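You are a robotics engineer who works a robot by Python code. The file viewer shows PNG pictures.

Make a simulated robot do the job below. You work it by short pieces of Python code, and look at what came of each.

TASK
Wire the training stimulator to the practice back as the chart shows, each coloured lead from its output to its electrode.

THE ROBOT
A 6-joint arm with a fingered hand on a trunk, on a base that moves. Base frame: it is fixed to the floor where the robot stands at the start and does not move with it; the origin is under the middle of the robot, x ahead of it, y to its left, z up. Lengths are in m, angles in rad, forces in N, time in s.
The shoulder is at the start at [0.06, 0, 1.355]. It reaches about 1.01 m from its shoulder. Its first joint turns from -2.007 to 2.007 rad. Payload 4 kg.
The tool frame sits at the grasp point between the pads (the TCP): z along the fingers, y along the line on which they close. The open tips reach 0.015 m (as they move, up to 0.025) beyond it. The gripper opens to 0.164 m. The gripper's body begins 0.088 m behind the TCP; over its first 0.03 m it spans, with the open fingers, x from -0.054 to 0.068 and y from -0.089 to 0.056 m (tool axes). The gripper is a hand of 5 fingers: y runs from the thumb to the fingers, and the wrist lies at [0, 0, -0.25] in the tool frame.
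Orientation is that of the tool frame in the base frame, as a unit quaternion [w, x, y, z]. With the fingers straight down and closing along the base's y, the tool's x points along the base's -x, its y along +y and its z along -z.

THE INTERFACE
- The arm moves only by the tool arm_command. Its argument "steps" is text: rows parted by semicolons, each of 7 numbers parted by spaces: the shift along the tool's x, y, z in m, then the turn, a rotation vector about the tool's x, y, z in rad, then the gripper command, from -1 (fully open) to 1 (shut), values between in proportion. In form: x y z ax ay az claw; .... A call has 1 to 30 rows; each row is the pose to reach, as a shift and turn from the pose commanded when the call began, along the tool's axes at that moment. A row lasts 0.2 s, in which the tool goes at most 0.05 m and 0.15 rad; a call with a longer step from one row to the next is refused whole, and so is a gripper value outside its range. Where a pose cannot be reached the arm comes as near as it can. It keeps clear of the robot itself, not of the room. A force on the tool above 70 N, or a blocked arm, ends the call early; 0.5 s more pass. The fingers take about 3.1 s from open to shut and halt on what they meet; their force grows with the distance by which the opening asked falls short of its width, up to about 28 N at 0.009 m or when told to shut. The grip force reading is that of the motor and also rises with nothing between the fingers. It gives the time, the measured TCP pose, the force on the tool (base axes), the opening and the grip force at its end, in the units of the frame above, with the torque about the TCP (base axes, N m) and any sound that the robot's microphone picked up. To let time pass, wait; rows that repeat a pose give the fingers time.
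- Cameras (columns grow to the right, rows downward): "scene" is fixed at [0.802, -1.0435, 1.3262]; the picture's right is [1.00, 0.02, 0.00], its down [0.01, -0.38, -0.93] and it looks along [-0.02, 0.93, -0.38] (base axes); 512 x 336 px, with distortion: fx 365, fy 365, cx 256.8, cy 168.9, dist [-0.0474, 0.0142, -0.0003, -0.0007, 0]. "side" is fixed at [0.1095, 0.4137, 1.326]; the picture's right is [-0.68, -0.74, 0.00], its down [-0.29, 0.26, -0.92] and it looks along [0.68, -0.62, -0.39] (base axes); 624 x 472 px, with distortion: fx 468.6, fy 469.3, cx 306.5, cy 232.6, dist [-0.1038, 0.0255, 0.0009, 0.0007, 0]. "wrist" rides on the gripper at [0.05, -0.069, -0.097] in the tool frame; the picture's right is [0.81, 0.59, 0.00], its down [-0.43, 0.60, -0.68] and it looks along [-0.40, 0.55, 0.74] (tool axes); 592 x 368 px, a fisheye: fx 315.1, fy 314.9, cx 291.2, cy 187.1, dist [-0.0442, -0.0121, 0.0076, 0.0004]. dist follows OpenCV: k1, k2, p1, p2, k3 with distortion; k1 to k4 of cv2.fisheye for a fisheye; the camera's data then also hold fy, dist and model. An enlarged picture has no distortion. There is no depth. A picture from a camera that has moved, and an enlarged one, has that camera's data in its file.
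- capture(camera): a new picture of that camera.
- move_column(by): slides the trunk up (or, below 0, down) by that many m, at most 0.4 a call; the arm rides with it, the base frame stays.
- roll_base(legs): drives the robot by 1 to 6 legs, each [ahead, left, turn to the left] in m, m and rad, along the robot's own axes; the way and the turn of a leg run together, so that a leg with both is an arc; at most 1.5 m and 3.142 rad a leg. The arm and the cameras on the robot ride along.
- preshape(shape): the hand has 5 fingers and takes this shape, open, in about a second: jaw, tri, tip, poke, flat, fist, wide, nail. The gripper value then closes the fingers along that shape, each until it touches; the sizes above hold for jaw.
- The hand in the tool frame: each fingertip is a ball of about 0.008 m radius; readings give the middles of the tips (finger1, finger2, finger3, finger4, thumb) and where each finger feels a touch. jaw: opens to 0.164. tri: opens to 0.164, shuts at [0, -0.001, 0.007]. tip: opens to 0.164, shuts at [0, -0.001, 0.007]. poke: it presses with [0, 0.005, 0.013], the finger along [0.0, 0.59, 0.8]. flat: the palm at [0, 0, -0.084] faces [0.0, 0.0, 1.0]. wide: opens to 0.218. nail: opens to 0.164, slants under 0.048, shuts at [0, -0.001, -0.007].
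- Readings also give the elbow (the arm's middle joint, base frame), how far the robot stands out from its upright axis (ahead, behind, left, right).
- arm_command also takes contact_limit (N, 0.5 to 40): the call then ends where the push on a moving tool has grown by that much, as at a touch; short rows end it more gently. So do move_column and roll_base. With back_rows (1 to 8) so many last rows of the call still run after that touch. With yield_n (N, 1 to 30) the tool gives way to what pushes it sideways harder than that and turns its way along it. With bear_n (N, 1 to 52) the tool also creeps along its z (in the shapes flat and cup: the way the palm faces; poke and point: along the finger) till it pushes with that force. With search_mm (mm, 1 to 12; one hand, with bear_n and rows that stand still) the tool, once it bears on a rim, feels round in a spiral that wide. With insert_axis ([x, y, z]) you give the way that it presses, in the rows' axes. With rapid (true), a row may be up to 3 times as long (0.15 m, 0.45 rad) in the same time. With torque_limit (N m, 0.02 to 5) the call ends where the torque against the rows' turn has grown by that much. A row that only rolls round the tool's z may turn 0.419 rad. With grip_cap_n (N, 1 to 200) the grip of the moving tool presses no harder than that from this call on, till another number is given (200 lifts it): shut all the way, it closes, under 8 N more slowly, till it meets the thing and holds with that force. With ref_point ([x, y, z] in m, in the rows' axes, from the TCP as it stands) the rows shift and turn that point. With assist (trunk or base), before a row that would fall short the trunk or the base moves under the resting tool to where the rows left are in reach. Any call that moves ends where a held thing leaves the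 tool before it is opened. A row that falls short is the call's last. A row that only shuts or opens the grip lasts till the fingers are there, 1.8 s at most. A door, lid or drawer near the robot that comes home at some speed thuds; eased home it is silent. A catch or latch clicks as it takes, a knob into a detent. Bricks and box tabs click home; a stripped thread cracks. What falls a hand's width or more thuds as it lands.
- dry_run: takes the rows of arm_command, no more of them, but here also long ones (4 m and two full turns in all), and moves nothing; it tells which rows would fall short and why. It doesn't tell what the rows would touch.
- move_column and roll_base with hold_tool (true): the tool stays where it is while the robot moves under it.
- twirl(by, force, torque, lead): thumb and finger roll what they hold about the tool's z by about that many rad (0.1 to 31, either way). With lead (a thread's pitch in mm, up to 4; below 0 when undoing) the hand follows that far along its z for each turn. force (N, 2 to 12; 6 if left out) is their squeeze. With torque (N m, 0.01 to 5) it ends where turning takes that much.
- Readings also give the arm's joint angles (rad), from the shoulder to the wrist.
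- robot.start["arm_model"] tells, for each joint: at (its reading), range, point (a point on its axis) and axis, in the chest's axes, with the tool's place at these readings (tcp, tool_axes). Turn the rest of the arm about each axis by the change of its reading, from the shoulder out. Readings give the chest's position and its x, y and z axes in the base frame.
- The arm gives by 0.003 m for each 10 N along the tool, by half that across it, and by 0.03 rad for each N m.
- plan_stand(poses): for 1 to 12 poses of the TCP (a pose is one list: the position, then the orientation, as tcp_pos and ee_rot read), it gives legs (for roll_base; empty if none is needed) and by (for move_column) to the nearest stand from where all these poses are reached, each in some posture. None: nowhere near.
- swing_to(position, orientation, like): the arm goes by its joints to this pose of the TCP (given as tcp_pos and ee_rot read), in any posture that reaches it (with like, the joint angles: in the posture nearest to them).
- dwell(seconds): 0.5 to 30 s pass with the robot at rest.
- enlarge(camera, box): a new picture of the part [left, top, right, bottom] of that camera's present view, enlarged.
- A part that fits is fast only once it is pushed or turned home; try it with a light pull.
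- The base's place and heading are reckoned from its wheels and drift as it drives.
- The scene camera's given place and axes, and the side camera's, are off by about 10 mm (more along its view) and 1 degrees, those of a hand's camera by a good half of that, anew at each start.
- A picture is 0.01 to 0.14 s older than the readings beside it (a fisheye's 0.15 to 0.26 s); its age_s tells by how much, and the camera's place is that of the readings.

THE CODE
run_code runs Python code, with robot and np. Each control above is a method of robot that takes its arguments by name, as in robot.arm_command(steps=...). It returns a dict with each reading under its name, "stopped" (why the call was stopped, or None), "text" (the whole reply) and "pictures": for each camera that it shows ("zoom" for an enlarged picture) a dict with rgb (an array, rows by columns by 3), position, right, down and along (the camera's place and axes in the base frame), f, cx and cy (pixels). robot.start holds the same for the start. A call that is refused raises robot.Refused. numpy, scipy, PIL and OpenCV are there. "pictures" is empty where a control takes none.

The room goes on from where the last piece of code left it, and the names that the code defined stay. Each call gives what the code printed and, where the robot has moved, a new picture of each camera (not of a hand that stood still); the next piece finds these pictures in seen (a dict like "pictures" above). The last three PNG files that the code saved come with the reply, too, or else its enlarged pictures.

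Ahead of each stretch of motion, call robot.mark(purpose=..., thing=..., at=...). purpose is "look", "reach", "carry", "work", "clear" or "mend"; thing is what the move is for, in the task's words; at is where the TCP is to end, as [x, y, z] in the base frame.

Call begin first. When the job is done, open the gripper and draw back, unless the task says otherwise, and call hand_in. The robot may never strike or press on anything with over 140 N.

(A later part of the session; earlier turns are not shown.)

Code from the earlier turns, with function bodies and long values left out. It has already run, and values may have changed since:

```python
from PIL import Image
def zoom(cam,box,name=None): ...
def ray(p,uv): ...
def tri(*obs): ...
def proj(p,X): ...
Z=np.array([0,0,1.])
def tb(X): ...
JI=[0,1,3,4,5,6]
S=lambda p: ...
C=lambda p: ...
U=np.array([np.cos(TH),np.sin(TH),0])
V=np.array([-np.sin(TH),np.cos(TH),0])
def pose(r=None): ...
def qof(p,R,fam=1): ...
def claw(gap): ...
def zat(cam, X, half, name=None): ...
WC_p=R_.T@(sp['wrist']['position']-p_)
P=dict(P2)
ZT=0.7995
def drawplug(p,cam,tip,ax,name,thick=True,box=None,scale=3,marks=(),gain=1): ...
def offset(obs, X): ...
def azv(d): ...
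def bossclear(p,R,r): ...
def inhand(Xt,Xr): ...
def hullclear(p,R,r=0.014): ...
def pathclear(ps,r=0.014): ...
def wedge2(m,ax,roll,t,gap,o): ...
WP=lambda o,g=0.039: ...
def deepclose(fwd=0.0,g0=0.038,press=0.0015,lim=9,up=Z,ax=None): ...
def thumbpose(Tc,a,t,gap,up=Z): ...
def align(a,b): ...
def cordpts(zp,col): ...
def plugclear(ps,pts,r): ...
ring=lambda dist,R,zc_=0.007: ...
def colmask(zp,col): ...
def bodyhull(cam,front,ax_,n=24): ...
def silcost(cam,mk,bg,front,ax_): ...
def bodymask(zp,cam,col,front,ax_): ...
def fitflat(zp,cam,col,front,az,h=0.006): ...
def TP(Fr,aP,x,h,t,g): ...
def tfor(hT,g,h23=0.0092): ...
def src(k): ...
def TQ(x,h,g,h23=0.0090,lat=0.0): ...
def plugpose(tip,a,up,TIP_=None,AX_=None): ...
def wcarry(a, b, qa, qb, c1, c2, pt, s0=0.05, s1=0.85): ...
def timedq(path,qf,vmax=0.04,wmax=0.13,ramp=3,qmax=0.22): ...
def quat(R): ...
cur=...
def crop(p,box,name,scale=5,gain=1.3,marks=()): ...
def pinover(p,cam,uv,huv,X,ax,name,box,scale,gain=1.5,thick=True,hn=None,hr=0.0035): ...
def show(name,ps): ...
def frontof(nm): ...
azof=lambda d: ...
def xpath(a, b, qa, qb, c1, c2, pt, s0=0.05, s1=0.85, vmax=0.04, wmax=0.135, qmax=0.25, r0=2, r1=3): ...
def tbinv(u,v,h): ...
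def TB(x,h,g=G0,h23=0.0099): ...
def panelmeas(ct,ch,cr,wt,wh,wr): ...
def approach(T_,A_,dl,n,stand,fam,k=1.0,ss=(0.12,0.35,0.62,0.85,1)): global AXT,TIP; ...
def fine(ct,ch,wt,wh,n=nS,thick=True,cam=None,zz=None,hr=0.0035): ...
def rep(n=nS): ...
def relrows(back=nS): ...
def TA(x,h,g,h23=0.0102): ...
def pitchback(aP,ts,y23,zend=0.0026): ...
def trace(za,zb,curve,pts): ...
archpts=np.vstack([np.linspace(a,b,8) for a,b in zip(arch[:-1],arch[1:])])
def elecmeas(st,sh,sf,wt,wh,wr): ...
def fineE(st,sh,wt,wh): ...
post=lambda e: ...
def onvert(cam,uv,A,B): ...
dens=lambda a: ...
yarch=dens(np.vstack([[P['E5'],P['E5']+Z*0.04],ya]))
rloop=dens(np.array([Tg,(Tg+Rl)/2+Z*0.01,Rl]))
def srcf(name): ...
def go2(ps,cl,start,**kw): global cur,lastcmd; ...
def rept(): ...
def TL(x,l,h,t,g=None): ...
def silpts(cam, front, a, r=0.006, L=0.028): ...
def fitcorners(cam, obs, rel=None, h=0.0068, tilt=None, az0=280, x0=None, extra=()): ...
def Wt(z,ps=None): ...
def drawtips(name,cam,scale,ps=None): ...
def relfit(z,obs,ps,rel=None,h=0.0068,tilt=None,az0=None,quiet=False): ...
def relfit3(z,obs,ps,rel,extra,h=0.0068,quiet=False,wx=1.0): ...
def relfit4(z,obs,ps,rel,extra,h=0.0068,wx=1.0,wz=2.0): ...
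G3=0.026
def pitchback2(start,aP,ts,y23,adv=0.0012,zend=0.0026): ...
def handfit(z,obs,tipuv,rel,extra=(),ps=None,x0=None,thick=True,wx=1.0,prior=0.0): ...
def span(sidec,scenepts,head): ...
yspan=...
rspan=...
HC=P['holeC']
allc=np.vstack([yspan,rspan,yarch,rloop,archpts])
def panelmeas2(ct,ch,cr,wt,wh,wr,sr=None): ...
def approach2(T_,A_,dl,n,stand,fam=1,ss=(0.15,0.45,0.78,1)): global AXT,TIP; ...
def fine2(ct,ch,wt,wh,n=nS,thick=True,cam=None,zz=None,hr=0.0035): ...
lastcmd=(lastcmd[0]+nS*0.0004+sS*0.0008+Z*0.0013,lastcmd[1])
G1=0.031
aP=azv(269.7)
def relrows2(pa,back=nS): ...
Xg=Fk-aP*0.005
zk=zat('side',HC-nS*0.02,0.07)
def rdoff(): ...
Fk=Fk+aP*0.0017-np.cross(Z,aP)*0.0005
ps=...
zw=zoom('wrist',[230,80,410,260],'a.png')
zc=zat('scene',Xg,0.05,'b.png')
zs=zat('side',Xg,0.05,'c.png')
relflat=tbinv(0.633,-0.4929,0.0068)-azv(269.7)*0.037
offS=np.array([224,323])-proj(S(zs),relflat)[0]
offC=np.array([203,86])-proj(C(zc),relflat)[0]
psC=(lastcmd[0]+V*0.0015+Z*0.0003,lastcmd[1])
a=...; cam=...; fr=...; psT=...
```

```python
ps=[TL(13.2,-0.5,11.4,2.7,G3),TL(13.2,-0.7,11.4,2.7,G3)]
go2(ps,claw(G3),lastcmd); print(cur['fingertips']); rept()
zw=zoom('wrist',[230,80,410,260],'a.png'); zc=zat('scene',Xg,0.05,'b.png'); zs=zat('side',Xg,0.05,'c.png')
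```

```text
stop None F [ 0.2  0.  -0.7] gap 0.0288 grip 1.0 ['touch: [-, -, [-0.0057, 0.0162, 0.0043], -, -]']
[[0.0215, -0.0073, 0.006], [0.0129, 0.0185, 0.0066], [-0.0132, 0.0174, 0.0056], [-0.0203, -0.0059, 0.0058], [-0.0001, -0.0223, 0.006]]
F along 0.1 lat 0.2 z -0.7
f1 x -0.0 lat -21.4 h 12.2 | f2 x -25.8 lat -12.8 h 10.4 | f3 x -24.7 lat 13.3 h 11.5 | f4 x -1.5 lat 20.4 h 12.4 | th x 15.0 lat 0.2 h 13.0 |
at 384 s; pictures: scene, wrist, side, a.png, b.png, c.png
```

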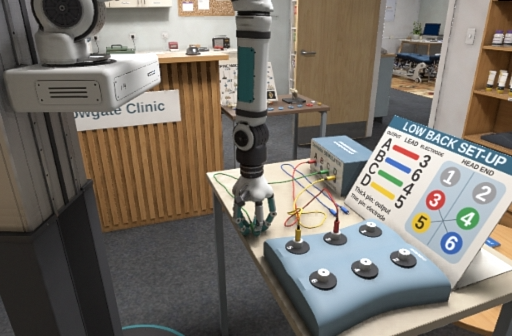

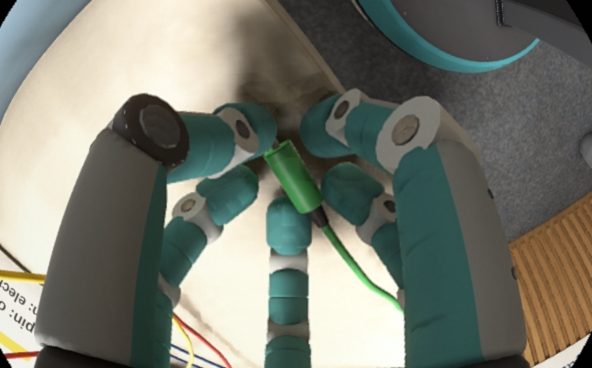

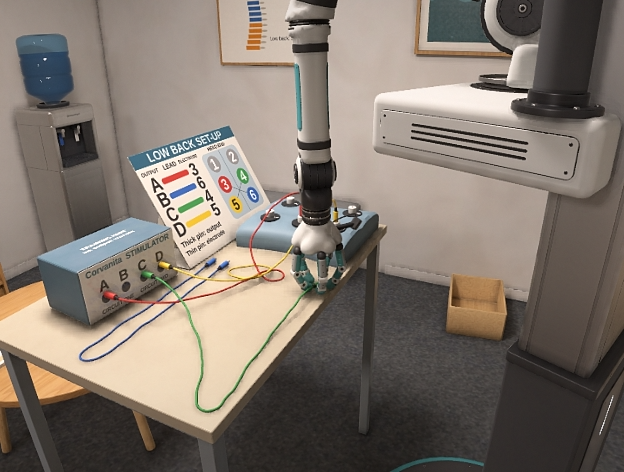

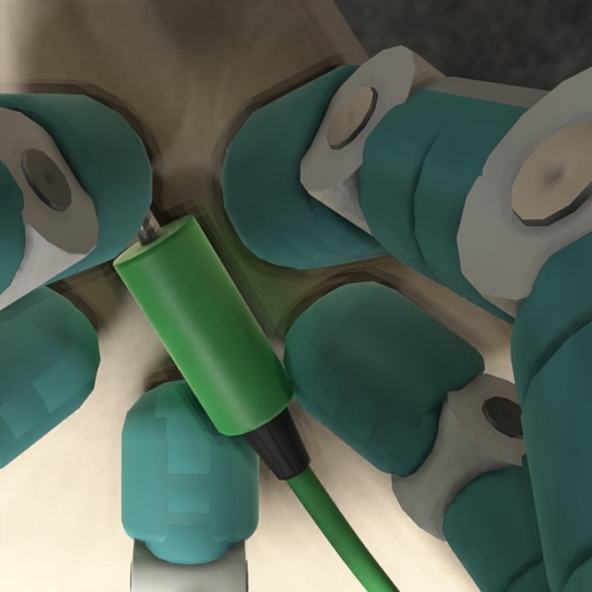

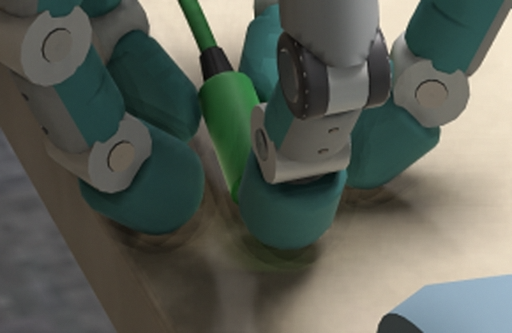

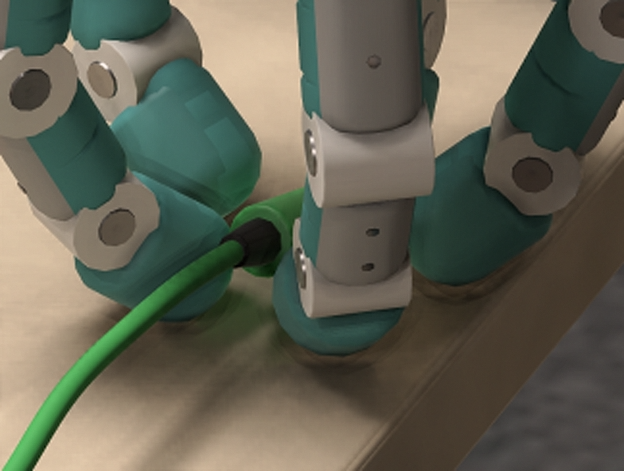

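```python
base=lastcmd
ps=pitchback2(base,aP,(4,7,12,19,26,33,39.5,45,48.5),0.018)
print([qof(p,R,1)[JI].round(2).tolist() for p,R in ps[:3]],qof(*ps[-1],1)[JI].round(2),pathclear(ps,0.0225),min(plugclear(ps,allc,0.0225)))
go2(ps,claw(G3),lastcmd,contact_limit=5); print(cur['fingertips']); rept()
zw=zoom('wrist',[230,90,410,270],'a.png'); zc=zat('scene',Xg,0.05,'b.png'); zs=zat('side',Xg,0.05,'c.png')
```

```text
[[-0.25, 1.12, 2.06, -2.16, 0.08, 0.47], [-0.29, 1.12, 2.06, -1.98, 0.13, 0.32], [-0.35, 1.13, 2.06, -1.81, 0.22, 0.22]] [-0.73  1.33  1.84 -1.24  0.84  0.04] {'table': 0.0025} 0.037
stop stopped in row 7: the held thing left the tool; the commanded pose is now the measured one F [-0.1  0.5  0.3] gap 0.028 grip 1.3 ['touch: [-, [0.0063, 0.0168, 0.0047], [-0.0063, 0.015, 0.0038], -, -]']
[[0.0193, -0.007, 0.0059], [0.0134, 0.0174, 0.0061], [-0.0126, 0.0173, 0.0072], [-0.0194, -0.0066, 0.0064], [-0.0001, -0.0223, 0.006]]
F along -0.5 lat 0.1 z 0.3
f1 x -0.3 lat -18.7 h 21.4 | f2 x -22.6 lat -12.9 h 11.4 | f3 x -22.1 lat 13.1 h 10.4 | f4 x -0.5 lat 20.0 h 20.8 | th x 13.7 lat 0.7 h 27.5 |
at 387 s; pictures: scene, wrist, side, a.png, b.png, c.png
```

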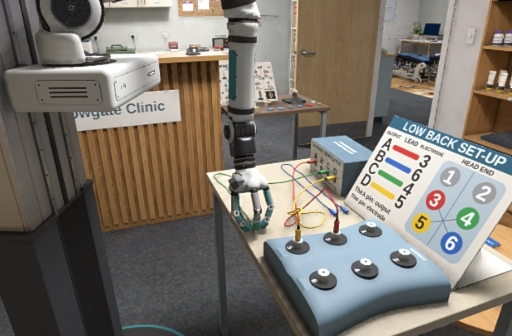

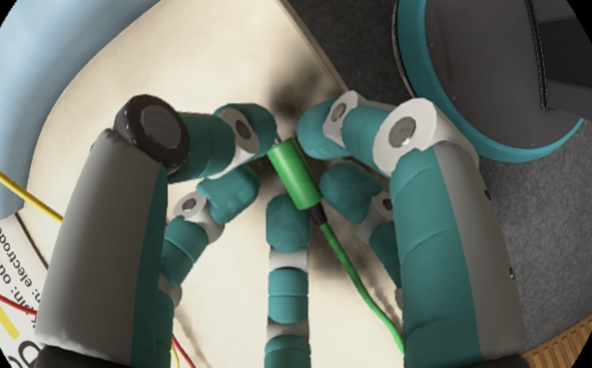

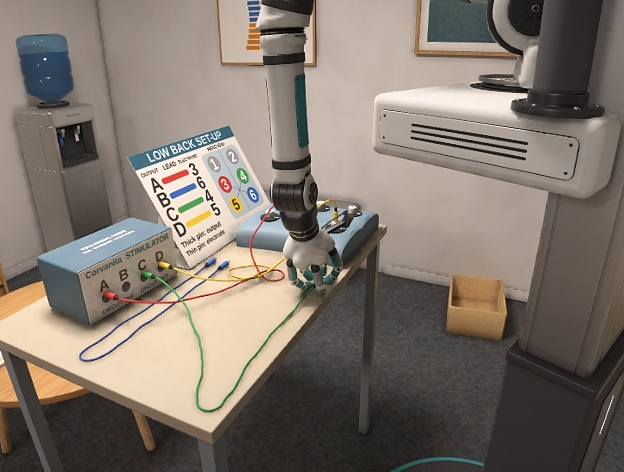

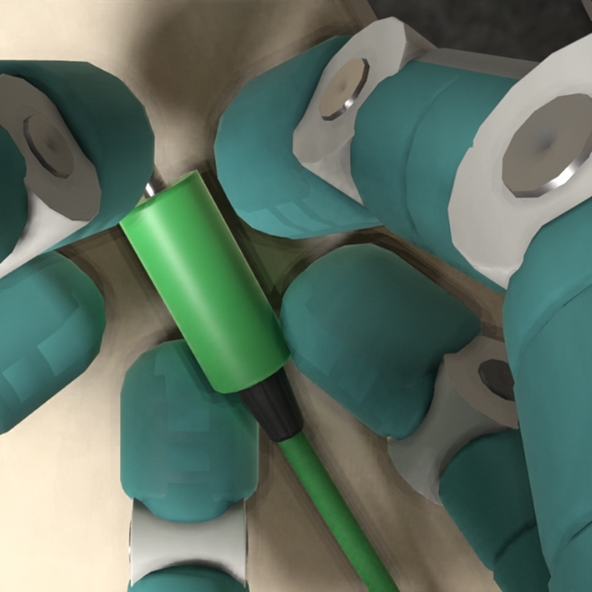

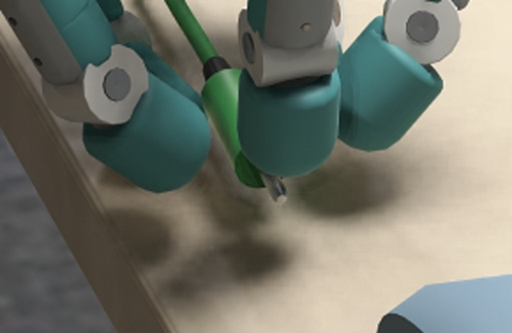

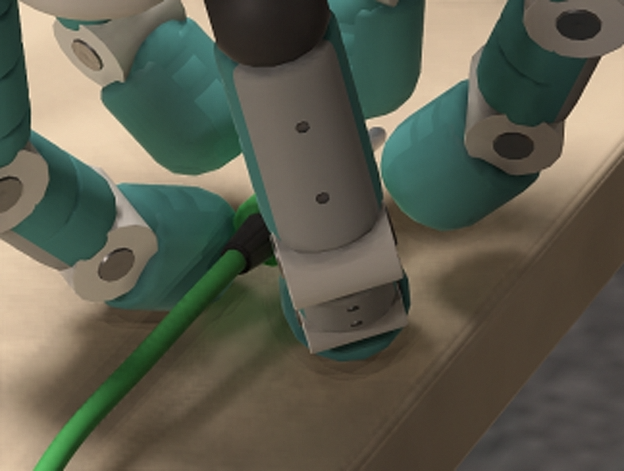

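```python
p_,R_=pose(); tnow=abs(np.degrees(np.arcsin(-R_[2,1]))); print(tnow)
nom=pitchback2(base,aP,(4,7,tnow),0.018)[-1]
ps=pitchback2(base,aP,(4,7,tnow+4,tnow+10,tnow+16,45,48.5),0.018)[2:]
go2(ps,claw(G3),nom,contact_limit=5); print(cur['fingertips']); rept()
zw=zoom('wrist',[230,90,410,270],'a.png'); zc=zat('scene',Xg,0.05,'b.png'); zs=zat('side',Xg,0.05,'c.png')
```

```text
23.827311157763962
stop None F [-0.3 -0.2  0.1] gap 0.0267 grip 0.0 ['touch: [-, [0.0059, 0.0143, 0.0047], [-0.0053, 0.0149, 0.0057], -, -]']
[[0.0193, -0.007, 0.0059], [0.0132, 0.0172, 0.0075], [-0.012, 0.0168, 0.0062], [-0.0198, -0.0064, 0.0068], [-0.0001, -0.0223, 0.006]]
F along 0.1 lat -0.4 z 0.1
f1 x -6.4 lat -19.5 h 32.5 | f2 x -21.2 lat -13.4 h 13.3 | f3 x -21.9 lat 11.8 h 14.4 | f4 x -6.1 lat 19.6 h 31.4 | th x 3.8 lat -0.1 h 43.9 |
at 388 s; pictures: scene, wrist, side, a.png, b.png, c.png
```

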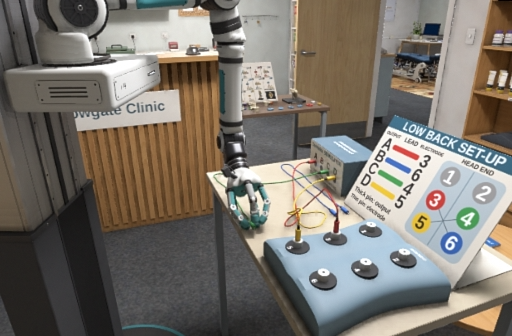

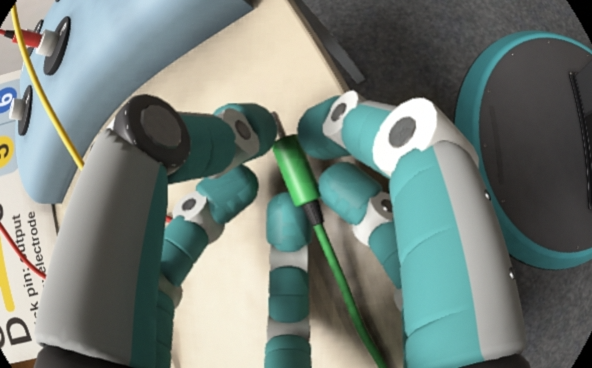

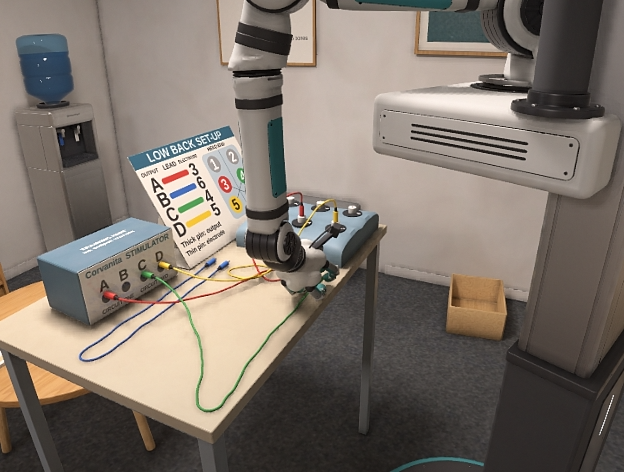

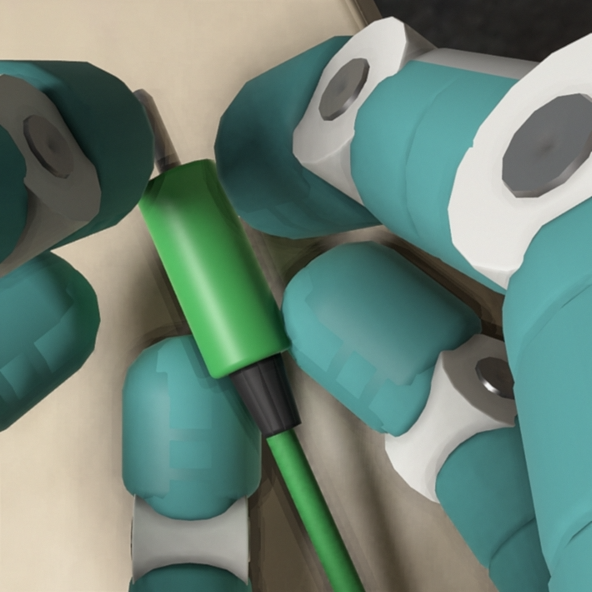

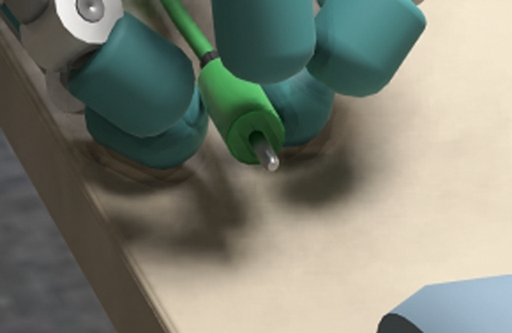

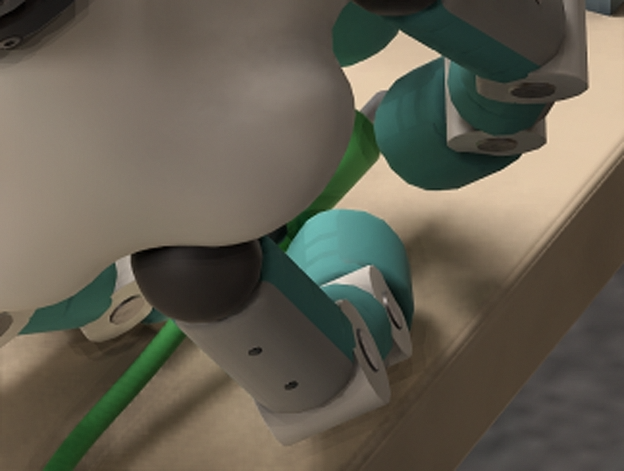

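```python
psC=(lastcmd[0]+V*0.0012+Z*0.0003+U*0.0004,lastcmd[1])
TIP,AXT,fr,a,cam=handfit(zw,[(213,161),(140,196),(289,346),(210,376)],(141,94),(280,428),[(C(zc),0.0135,(272,165)),(C(zc),0.0,(255,137)),(S(zs),0.0135,(383,94))],ps=psC,thick=False)
drawplug(zw,cam,fr+a*0.0135,a,'a.png',thick=False,scale=1.5); drawtips('a.png',cam,1.5,psC)
```

```text
front [ 1.4 -4.8 22.4] t 41.8 yaw 4.1 rms 1.8 [ 4.  3. -2.  1.  2. -3. -0. -0.  0. -1. -2. -1.  1. -2.  1. -2. -1.  2. -0.]
TIP [ 0.0024 -0.0149  0.0314] AX [ 0.071 -0.743  0.665] world elev 6.7
   f1 behind front 8.1  lateral 18.5  above 13.7  dist 23.1
   f2 behind front 25.5  lateral 13.6  above -3.6  dist 14.1
   f3 behind front 27.8  lateral -11.4  above -2.3  dist 11.7
   f4 behind front 10.7  lateral -20.4  above 12.7  dist 24.1
   th behind front -2.0  lateral -1.6  above 23.9  dist 23.9
at 388 s; pictures: a.png
```

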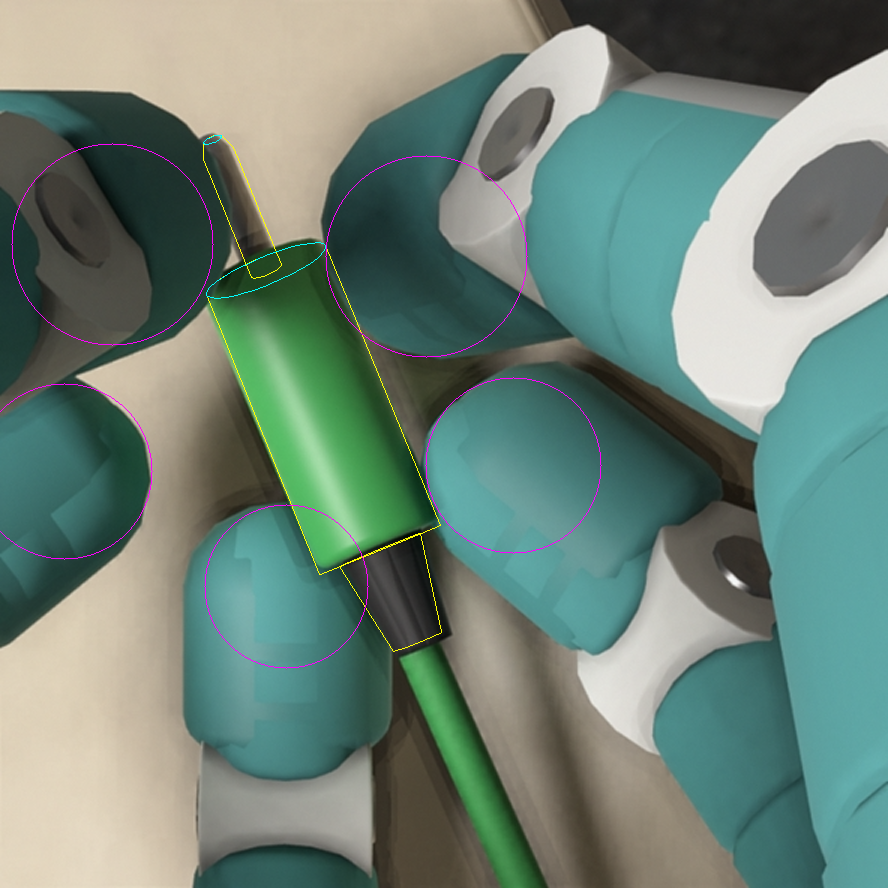

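```python
p_,R_=lastcmd
robot.mark(purpose='carry',thing='green lead, thin pin to electrode 4',at=list(map(float,P['E4']+Z*0.05)))
hs=(0.0,0.0005,0.0015,0.003,0.006,0.010,0.015,0.02,0.024); gs=(0.0225,0.019,0.015,0.011,0.007,0.003,0,0,0)
go2([(p_+Z*h,R_) for h in hs],[claw(g) for g in gs],lastcmd,grip_cap_n=6); print(cur['fingertips'])
Xm=lastcmd[0]+lastcmd[1]@np.array([0,0,0.012])
zw=zoom('wrist',[230,90,410,270],'a.png'); zc=zat('scene',Xm,0.05,'b.png'); zs=zat('side',Xm,0.05,'c.png')
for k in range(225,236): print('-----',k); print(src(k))
```

```text
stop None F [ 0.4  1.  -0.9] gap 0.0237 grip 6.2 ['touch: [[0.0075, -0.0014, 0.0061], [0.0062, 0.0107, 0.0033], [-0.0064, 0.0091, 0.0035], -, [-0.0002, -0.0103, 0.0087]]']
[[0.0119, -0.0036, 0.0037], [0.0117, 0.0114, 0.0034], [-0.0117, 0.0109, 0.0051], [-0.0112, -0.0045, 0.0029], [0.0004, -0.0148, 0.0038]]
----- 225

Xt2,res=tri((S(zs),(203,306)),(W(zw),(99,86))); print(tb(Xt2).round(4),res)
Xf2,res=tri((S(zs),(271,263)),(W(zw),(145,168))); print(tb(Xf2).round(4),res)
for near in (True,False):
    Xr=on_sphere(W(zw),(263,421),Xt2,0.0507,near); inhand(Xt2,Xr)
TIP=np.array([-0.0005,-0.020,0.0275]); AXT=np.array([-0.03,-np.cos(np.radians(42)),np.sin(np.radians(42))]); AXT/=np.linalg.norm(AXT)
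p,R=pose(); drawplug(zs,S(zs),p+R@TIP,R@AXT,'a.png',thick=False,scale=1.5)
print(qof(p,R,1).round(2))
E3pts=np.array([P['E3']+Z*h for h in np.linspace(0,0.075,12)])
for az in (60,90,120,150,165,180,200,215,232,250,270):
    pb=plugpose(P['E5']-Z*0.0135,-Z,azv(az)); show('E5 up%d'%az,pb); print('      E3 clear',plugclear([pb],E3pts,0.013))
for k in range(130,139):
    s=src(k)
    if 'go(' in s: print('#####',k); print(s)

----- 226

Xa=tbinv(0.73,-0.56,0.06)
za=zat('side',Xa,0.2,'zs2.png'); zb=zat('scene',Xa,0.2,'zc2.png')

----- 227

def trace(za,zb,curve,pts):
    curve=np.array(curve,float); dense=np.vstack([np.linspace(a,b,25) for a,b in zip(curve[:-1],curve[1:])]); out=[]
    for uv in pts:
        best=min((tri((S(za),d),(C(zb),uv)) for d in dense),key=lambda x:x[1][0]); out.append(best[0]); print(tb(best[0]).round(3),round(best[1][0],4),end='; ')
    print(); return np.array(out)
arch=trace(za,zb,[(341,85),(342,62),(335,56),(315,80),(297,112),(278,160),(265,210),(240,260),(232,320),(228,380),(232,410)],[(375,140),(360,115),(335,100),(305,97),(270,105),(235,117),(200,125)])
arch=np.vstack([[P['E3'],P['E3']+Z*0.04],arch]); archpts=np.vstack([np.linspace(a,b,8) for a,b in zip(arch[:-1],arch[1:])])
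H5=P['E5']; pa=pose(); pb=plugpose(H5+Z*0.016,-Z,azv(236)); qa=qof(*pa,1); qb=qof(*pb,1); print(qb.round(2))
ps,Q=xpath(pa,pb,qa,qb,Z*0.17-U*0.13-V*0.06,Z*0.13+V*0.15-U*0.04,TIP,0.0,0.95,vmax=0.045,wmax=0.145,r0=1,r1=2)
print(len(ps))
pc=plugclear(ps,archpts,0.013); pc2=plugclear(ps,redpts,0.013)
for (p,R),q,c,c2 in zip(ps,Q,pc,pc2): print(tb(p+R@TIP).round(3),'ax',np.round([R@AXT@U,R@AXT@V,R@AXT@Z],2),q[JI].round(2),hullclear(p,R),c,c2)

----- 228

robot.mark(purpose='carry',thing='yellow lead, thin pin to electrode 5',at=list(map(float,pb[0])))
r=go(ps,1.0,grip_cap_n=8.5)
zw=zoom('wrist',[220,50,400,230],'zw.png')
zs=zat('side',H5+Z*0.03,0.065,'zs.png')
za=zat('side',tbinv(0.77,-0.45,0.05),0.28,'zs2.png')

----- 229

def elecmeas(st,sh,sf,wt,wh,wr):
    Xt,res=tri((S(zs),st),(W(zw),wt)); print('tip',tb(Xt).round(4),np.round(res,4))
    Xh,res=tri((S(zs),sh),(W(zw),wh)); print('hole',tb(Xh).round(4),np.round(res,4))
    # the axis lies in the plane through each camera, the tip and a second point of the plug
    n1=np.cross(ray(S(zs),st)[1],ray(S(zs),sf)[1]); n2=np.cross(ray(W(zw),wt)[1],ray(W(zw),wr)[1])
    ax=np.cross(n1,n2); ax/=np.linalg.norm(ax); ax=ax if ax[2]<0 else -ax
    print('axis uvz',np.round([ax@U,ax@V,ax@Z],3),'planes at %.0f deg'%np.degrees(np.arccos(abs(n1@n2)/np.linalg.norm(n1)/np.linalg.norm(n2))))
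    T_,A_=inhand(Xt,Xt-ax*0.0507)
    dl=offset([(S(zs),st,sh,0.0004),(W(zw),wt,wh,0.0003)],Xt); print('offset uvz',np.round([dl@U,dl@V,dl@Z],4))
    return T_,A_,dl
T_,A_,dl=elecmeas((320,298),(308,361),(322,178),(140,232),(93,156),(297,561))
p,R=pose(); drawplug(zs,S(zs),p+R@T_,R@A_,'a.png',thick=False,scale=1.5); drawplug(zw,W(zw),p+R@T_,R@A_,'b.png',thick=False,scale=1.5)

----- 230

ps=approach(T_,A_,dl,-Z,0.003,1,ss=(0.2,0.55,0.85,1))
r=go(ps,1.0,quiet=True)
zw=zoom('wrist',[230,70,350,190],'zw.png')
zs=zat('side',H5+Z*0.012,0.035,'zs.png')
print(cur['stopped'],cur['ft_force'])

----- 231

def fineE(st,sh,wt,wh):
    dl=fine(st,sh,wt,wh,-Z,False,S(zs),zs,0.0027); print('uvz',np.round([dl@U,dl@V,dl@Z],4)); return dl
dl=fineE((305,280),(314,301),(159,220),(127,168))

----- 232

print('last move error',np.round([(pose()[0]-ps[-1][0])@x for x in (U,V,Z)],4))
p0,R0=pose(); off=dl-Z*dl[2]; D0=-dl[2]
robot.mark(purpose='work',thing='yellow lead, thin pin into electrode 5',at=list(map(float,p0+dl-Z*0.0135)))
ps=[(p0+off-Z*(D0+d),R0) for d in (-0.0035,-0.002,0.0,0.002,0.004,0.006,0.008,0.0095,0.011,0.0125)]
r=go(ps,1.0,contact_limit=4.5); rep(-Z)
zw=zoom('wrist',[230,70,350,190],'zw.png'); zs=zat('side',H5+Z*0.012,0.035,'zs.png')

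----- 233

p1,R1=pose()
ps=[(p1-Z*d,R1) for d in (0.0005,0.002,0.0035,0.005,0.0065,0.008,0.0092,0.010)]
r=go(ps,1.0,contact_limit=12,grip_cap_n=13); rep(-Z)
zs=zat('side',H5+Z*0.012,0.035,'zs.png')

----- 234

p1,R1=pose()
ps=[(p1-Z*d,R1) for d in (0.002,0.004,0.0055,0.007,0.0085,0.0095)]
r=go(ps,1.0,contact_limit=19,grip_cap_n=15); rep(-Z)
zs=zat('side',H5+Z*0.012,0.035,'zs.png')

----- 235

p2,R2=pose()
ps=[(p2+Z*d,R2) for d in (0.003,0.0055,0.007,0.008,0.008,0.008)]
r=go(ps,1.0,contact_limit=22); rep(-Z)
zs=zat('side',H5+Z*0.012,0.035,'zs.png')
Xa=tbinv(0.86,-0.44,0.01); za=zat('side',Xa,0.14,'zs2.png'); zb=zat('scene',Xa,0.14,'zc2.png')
at 391 s; pictures: scene, wrist, side, a.png, b.png, c.png
```

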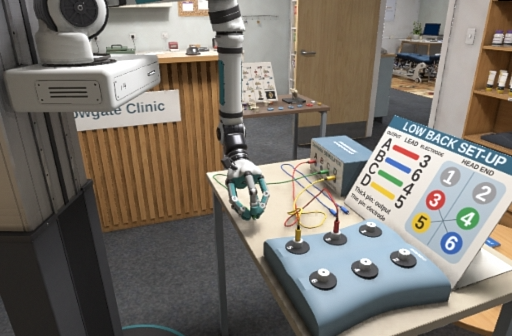

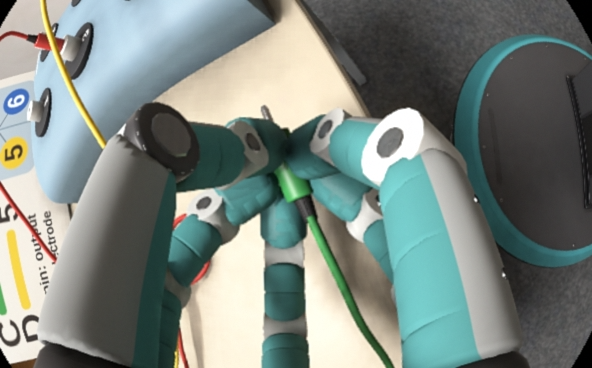

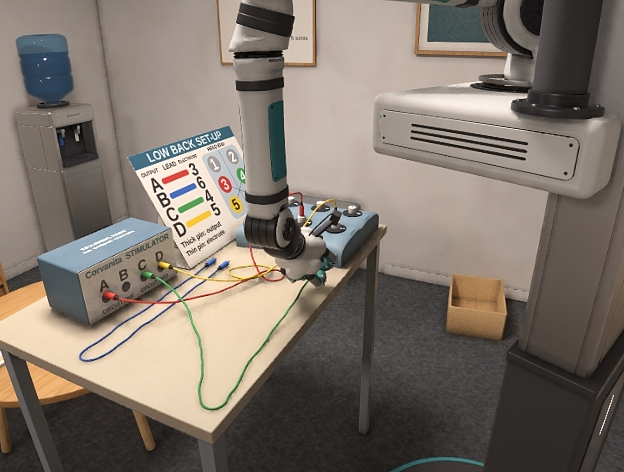

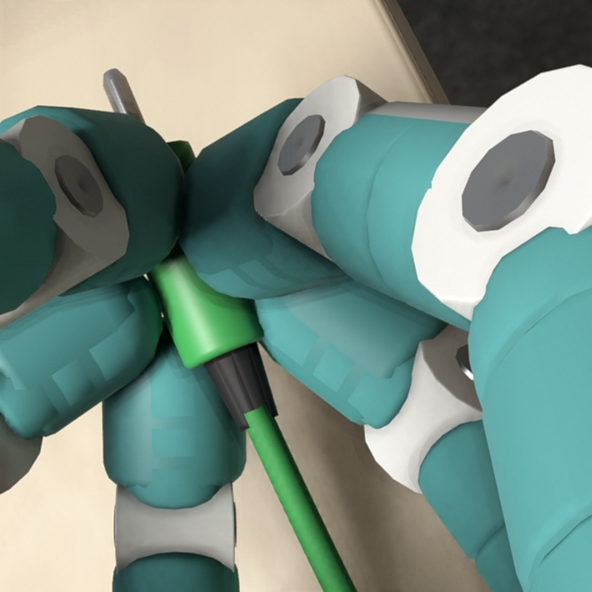

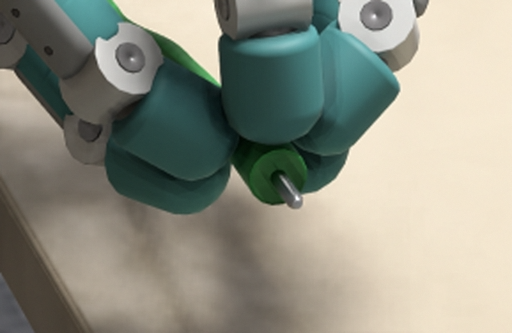

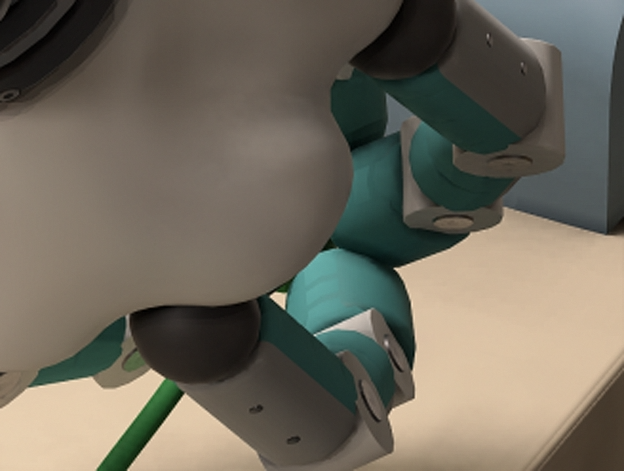

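```python
lastcmd=(lastcmd[0]+V*0.0012+Z*0.0003+U*0.0004,lastcmd[1])
TIP,AXT,fr,a,cam=handfit(zw,[None,None,(262,338),(187,366)],(111,73),(259,418),[(C(zc),0.0135,(296,202)),(C(zc),0.0,(278,176))],thick=False)
H4=P['E4']; print(tb(H4))
for az in (215,225,236,245,255):
    pb=plugpose(H4-Z*0.0135,-Z,azv(az)); show('E4 up%d'%az,pb); print('   clear',plugclear([pb],np.vstack([archpts,yarch]),0.013))
pa=lastcmd; pb=plugpose(H4+Z*0.016,-Z,azv(236)); qa=qof(*pa,1); qb=qof(*pb,1); print(qa[JI].round(2),qb[JI].round(2))
ps,Q=xpath(pa,pb,qa,qb,Z*0.24+V*0.0+U*0.05,Z*0.19+V*0.04-U*0.03,TIP,0.05,0.92,vmax=0.04,wmax=0.14,r0=1,r1=2)
allc=np.vstack([yspan,rspan,yarch,rloop,archpts]); pc=plugclear(ps,allc,0.013)
for (p,R),q,c in zip(ps,Q,pc): print(tb(p+R@TIP).round(3),'ax',np.round([R@AXT@U,R@AXT@V,R@AXT@Z],2),q[JI].round(2),hullclear(p,R),c,round(float(np.linalg.norm(allc-(p+R@TIP),axis=1).min()),3),'toC %.2f'%np.linalg.norm(p-HC))
```

```text
front [  0.3 -10.1  20. ] t 38.7 yaw 4.1 rms 3.2 [ 5. -5. -2.  2. -4.  3. -4.  1. -4.  0. -3.  3. -0.]
TIP [ 0.0013 -0.0206  0.0284] AX [ 0.072 -0.778  0.624] world elev 9.8
   f1 behind front 14.4  lateral 12.6  above 8.6  dist 15.3
   f2 behind front 26.3  lateral 13.3  above -0.5  dist 13.3
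   f3 behind front 26.5  lateral -10.1  above -1.6  dist 10.2
   f4 behind front 15.9  lateral -10.4  above 9.8  dist 14.3
   th behind front 6.5  lateral 0.6  above 15.5  dist 15.5
[ 0.7622 -0.7908  0.0839]
E4 up215        [ 0.61  1.33  1.34  1.25  0.97 -2.65] m0.35  [ 0.61  1.33  1.34 -1.9  -0.97  0.49] m0.44 {'E4': -0.0013, 'D4': 0.0128, 'back': 0.013}
   clear [0.084]
E4 up225        [ 0.6   1.4   1.17  1.06  1.09 -2.58] m0.32  [ 0.6   1.4   1.17 -2.08 -1.09  0.56] m0.32 {'E4': -0.0013, 'D4': 0.0128, 'back': 0.013}
   clear [0.087]
E4 up236        [ 0.59  1.49  0.95  0.9   1.25 -2.54] m0.17  [ 0.59  1.49  0.95 -2.24 -1.25  0.61] m0.17 {'E4': -0.0013, 'D4': 0.0128, 'back': 0.013}
   clear [0.091]
E4 up245        [ 0.57  1.6   0.72  0.79  1.4  -2.51] m0.01  [ 0.57  1.6   0.72 -2.35 -1.4   0.63] m0.01 {'E4': -0.0013, 'D4': 0.0128, 'back': 0.013}
   clear [0.094]
E4 up255       none none {'E4': -0.0013, 'D4': 0.0128, 'back': 0.013}
   clear [0.097]
[-0.74  1.26  1.89 -1.23  0.84  0.02] [ 0.59  1.41  1.03  0.9   1.25 -2.54]
[ 0.635 -0.512  0.071] ax [-0.09 -0.98  0.16] [-0.73  1.2   1.93 -1.23  0.84  0.02] {} 0.059 0.098 toC 0.37
[ 0.643 -0.517  0.107] ax [-0.12 -0.98  0.15] [-0.7   1.1   1.98 -1.18  0.85 -0.04] {} 0.07 0.093 toC 0.36
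[ 0.653 -0.526  0.142] ax [-0.19 -0.97  0.13] [-0.65  1.    1.99 -1.07  0.87 -0.17] {} 0.081 0.091 toC 0.37
[ 0.663 -0.54   0.173] ax [-0.29 -0.95  0.09] [-0.57  0.91  1.96 -0.93  0.9  -0.34] {} 0.087 0.09 toC 0.37
[ 0.672 -0.556  0.195] ax [-0.39 -0.92  0.03] [-0.48  0.85  1.91 -0.78  0.93 -0.52] {} 0.09 0.09 toC 0.38
[ 0.679 -0.572  0.211] ax [-0.48 -0.88 -0.05] [-0.38  0.82  1.86 -0.64  0.95 -0.69] {} 0.091 0.091 toC 0.39
[ 0.686 -0.588  0.222] ax [-0.55 -0.83 -0.14] [-0.29  0.8   1.8  -0.51  0.98 -0.85] {} 0.092 0.093 toC 0.41
[ 0.692 -0.604  0.23 ] ax [-0.6  -0.77 -0.23] [-0.2   0.79  1.74 -0.37  1.   -1.  ] {} 0.09 0.094 toC 0.42
[ 0.698 -0.62   0.235] ax [-0.64 -0.7  -0.33] [-0.11  0.79  1.69 -0.25  1.03 -1.16] {} 0.087 0.094 toC 0.43
[ 0.704 -0.636  0.237] ax [-0.65 -0.62 -0.44] [-0.02  0.79  1.63 -0.12  1.05 -1.31] {} 0.086 0.096 toC 0.44
[ 0.709 -0.652  0.238] ax [-0.65 -0.54 -0.54] [ 0.06  0.81  1.59  0.    1.08 -1.46] {} 0.087 0.094 toC 0.46
[ 0.715 -0.667  0.236] ax [-0.63 -0.45 -0.64] [ 0.15  0.83  1.54  0.12  1.1  -1.6 ] {} 0.09 0.093 toC 0.47
[ 0.72  -0.683  0.232] ax [-0.58 -0.36 -0.73] [ 0.22  0.87  1.5   0.24  1.12 -1.74] {} 0.094 0.094 toC 0.48
[ 0.725 -0.699  0.226] ax [-0.52 -0.27 -0.81] [ 0.3   0.91  1.46  0.36  1.14 -1.88] {} 0.096 0.095 toC 0.49
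[ 0.731 -0.714  0.218] ax [-0.44 -0.19 -0.88] [ 0.37  0.95  1.42  0.47  1.17 -2.02] {} 0.099 0.094 toC 0.51
[ 0.736 -0.73   0.206] ax [-0.34 -0.12 -0.93] [ 0.44  1.01  1.38  0.59  1.19 -2.16] {} 0.101 0.093 toC 0.52
[ 0.742 -0.747  0.191] ax [-0.23 -0.05 -0.97] [ 0.5   1.08  1.33  0.7   1.21 -2.29] {} 0.098 0.092 toC 0.53
[ 0.748 -0.763  0.169] ax [-0.11 -0.01 -0.99] [ 0.55  1.18  1.26  0.81  1.23 -2.43] {} 0.095 0.095 toC 0.53
[ 0.756 -0.78   0.136] ax [-0.01  0.01 -1.  ] [ 0.59  1.29  1.17  0.9   1.25 -2.54] {} 0.093 0.105 toC 0.54
[ 0.76  -0.788  0.112] ax [-0.  0. -1.] [ 0.59  1.37  1.08  0.9   1.25 -2.54] {} 0.094 0.112 toC 0.54
[ 0.762 -0.791  0.1  ] ax [-0.  0. -1.] [ 0.59  1.41  1.04  0.9   1.25 -2.54] {} 0.094 0.115 toC 0.54
at 391 s; pictures: none, as the robot has not moved
```

```python
TIP=np.array([0.0015,-0.021,0.0278]); AXT=np.array([0.05,-np.cos(np.radians(40.5)),np.sin(np.radians(40.5))]); AXT/=np.linalg.norm(AXT)
pa=lastcmd; pb=plugpose(H4+Z*0.016,-Z,azv(229)); qa=qof(*pa,1); qb=qof(*pb,1); print(qa[JI].round(2),qb[JI].round(2))
ps,Q=xpath(pa,pb,qa,qb,Z*0.21+U*0.05,Z*0.17+V*0.04-U*0.03,TIP,0.05,0.92,vmax=0.04,wmax=0.14,r0=1,r1=2)
print(len(ps),min(plugclear(ps,allc,0.013)),pathclear(ps))
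robot.mark(purpose='carry',thing='green lead, thin pin to electrode 4',at=list(map(float,pb[0])))
go2(ps,1.0,lastcmd,grip_cap_n=8.5); print(cur['fingertips'])
zw=zoom('wrist',[220,50,400,230],'a.png')
zs=zat('side',H4+Z*0.03,0.065,'b.png')
zc=zat('scene',H4+Z*0.02,0.05,'c.png')
```

```text
[-0.74  1.26  1.89 -1.23  0.84  0.02] [ 0.59  1.34  1.17  0.97  1.13 -2.52]
20 0.058 {}
stop None F [ 0.2  0.  -0.2] gap 0.0245 grip 8.5 ['touch: [[0.0069, -0.0015, 0.0045], [0.0061, 0.008, 0.0027], [-0.0063, 0.0088, 0.0033], [-0.0068, -0.0011, 0.0036], -]']
[[0.011, -0.0041, 0.0012], [0.0118, 0.0101, 0.0037], [-0.0115, 0.0097, 0.0036], [-0.0103, -0.0042, 0.0019], [-0.0001, -0.014, 0.0031]]
at 396 s; pictures: scene, wrist, side, a.png, b.png, c.png
```

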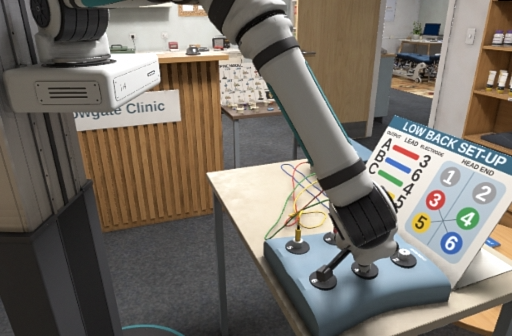

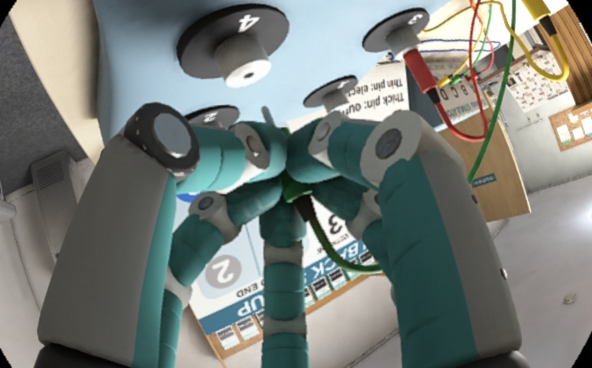

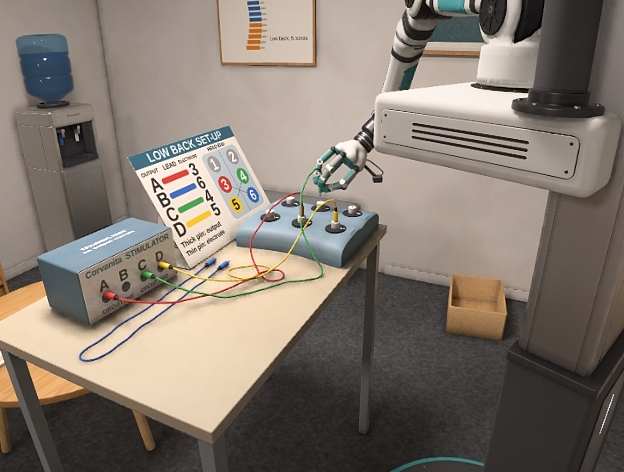

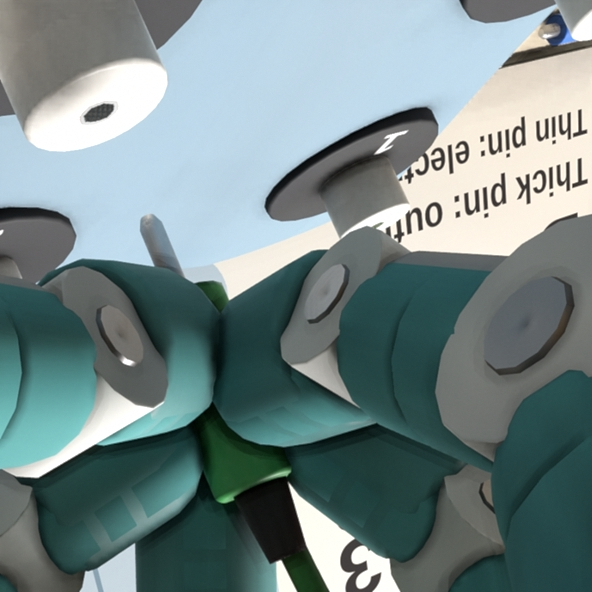

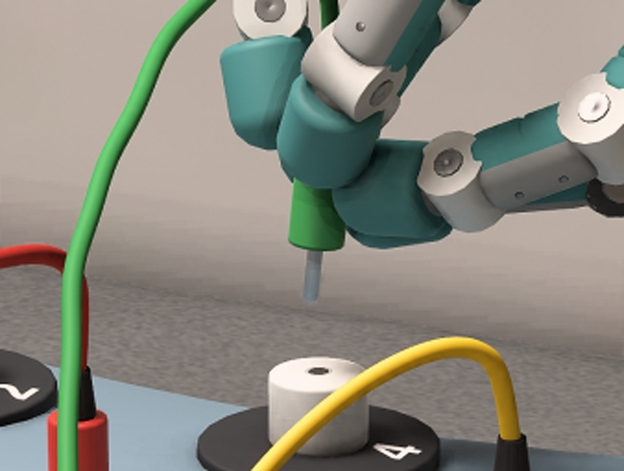

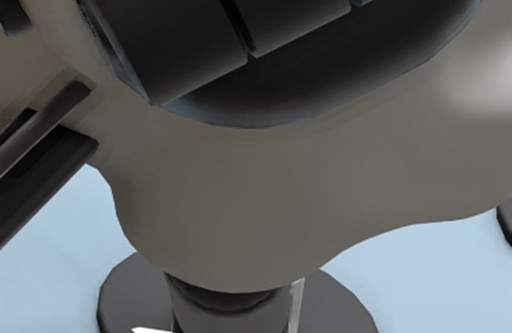

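```python
def elecmeas2(st,sh,sf,wt,wh,wr):
    cw=Wt(zw,lastcmd); cs=S(zs); p,R=lastcmd
    Xt,res=tri((cs,st),(cw,wt)); print('tip',tb(Xt).round(4),np.round(res,4))
    Xh,res=tri((cs,sh),(cw,wh)); print('hole',tb(Xh).round(4),np.round(res,4))
    n1=np.cross(ray(cs,st)[1],ray(cs,sf)[1]); n2=np.cross(ray(cw,wt)[1],ray(cw,wr)[1])
    ax=np.cross(n1,n2); ax/=np.linalg.norm(ax); ax=ax if ax[2]<0 else -ax
    print('axis uvz',np.round([ax@U,ax@V,ax@Z],3),'planes at %.0f deg'%np.degrees(np.arccos(abs(n1@n2)/np.linalg.norm(n1)/np.linalg.norm(n2))))
    T_=R.T@(Xt-p); A_=R.T@ax; print('TIP',T_.round(4),'AX',A_.round(3),'t %.1f'%np.degrees(np.arctan2(A_[2],-A_[1])))
    dl=offset([(cs,st,sh,0.0004),(cw,wt,wh,0.0003)],Xt); print('offset uvz',np.round([dl@U,dl@V,dl@Z],4))
    return T_,A_,dl
T_,A_,dl=elecmeas2((311,300),(318,371),(321,185),(147,218),(99,112),(286,555))
p,R=lastcmd; drawplug(zs,S(zs),p+R@T_,R@A_,'a.png',thick=False,scale=1.5); drawplug(zw,Wt(zw,lastcmd),p+R@T_,R@A_,'b.png',thick=False,scale=1.5)
rdoff()
```

```text
tip [ 0.7632 -0.7897  0.0999] [0.0002 0.0002]
hole [ 0.7619 -0.7905  0.0837] [0.0001 0.0001]
axis uvz [ 0.066  0.059 -0.996] planes at 86 deg
TIP [ 0.0015 -0.0201  0.029 ] AX [ 0.039 -0.7    0.713] t 45.5
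resid mm [np.float64(0.24), np.float64(0.14)] sd mm [0.3613 0.3134 0.2855]
offset uvz [-0.0012 -0.0007 -0.0161]
reading-cmd [ 0.0015 -0.0022  0.0011] cam-cmd [0.001  0.0014 0.0001]
at 396 s; pictures: a.png, b.png
```

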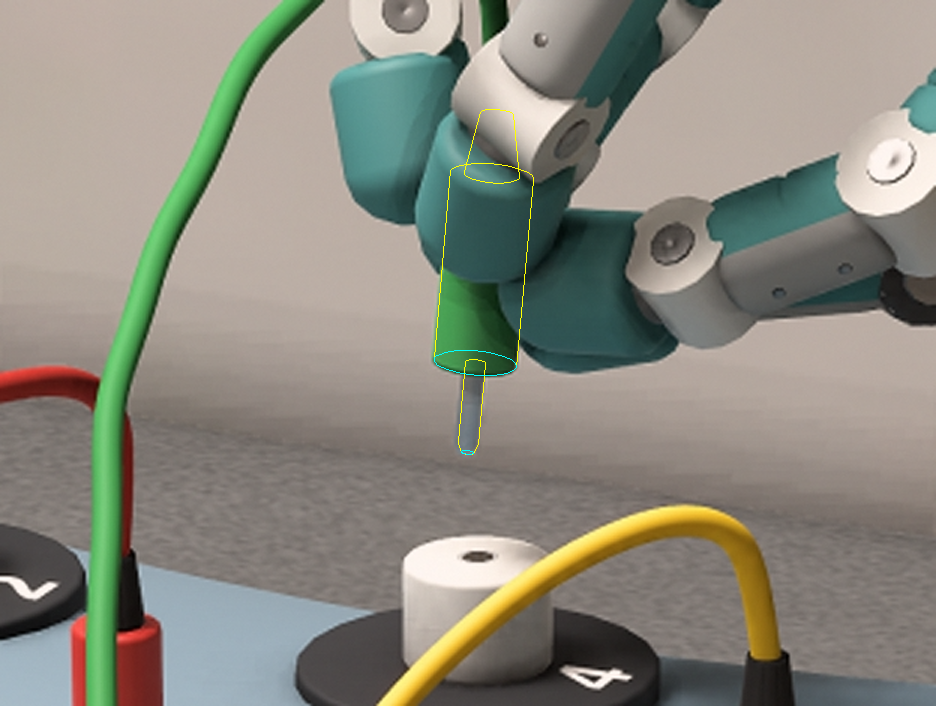

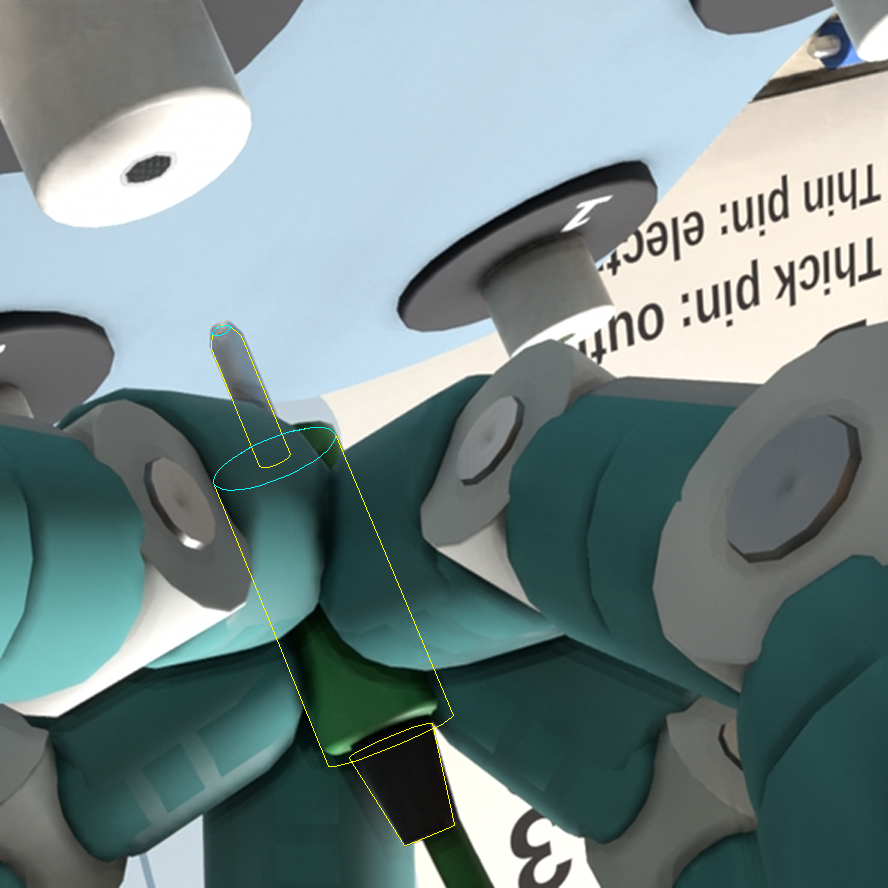

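```python
ps=approach2(T_,A_,dl,-Z,0.003,ss=(0.2,0.55,0.85,1))
go2(ps,1.0,lastcmd)
zw=zoom('wrist',[230,70,350,190],'a.png')
zs=zat('side',H4+Z*0.012,0.035,'b.png')
```

```text
{} [ 0.56  1.32  0.    1.2   0.92  1.04 -2.48] turn 5.1
stop None F [-0.4 -0.5 -0.3] gap 0.0245 grip 8.2 ['touch: [[0.0071, -0.0016, 0.0044], [0.0064, 0.0081, 0.0024], [-0.0054, 0.0084, 0.0031], [-0.0069, -0.0011, 0.0038], -]']
at 397 s; pictures: scene, wrist, side, a.png, b.png
```

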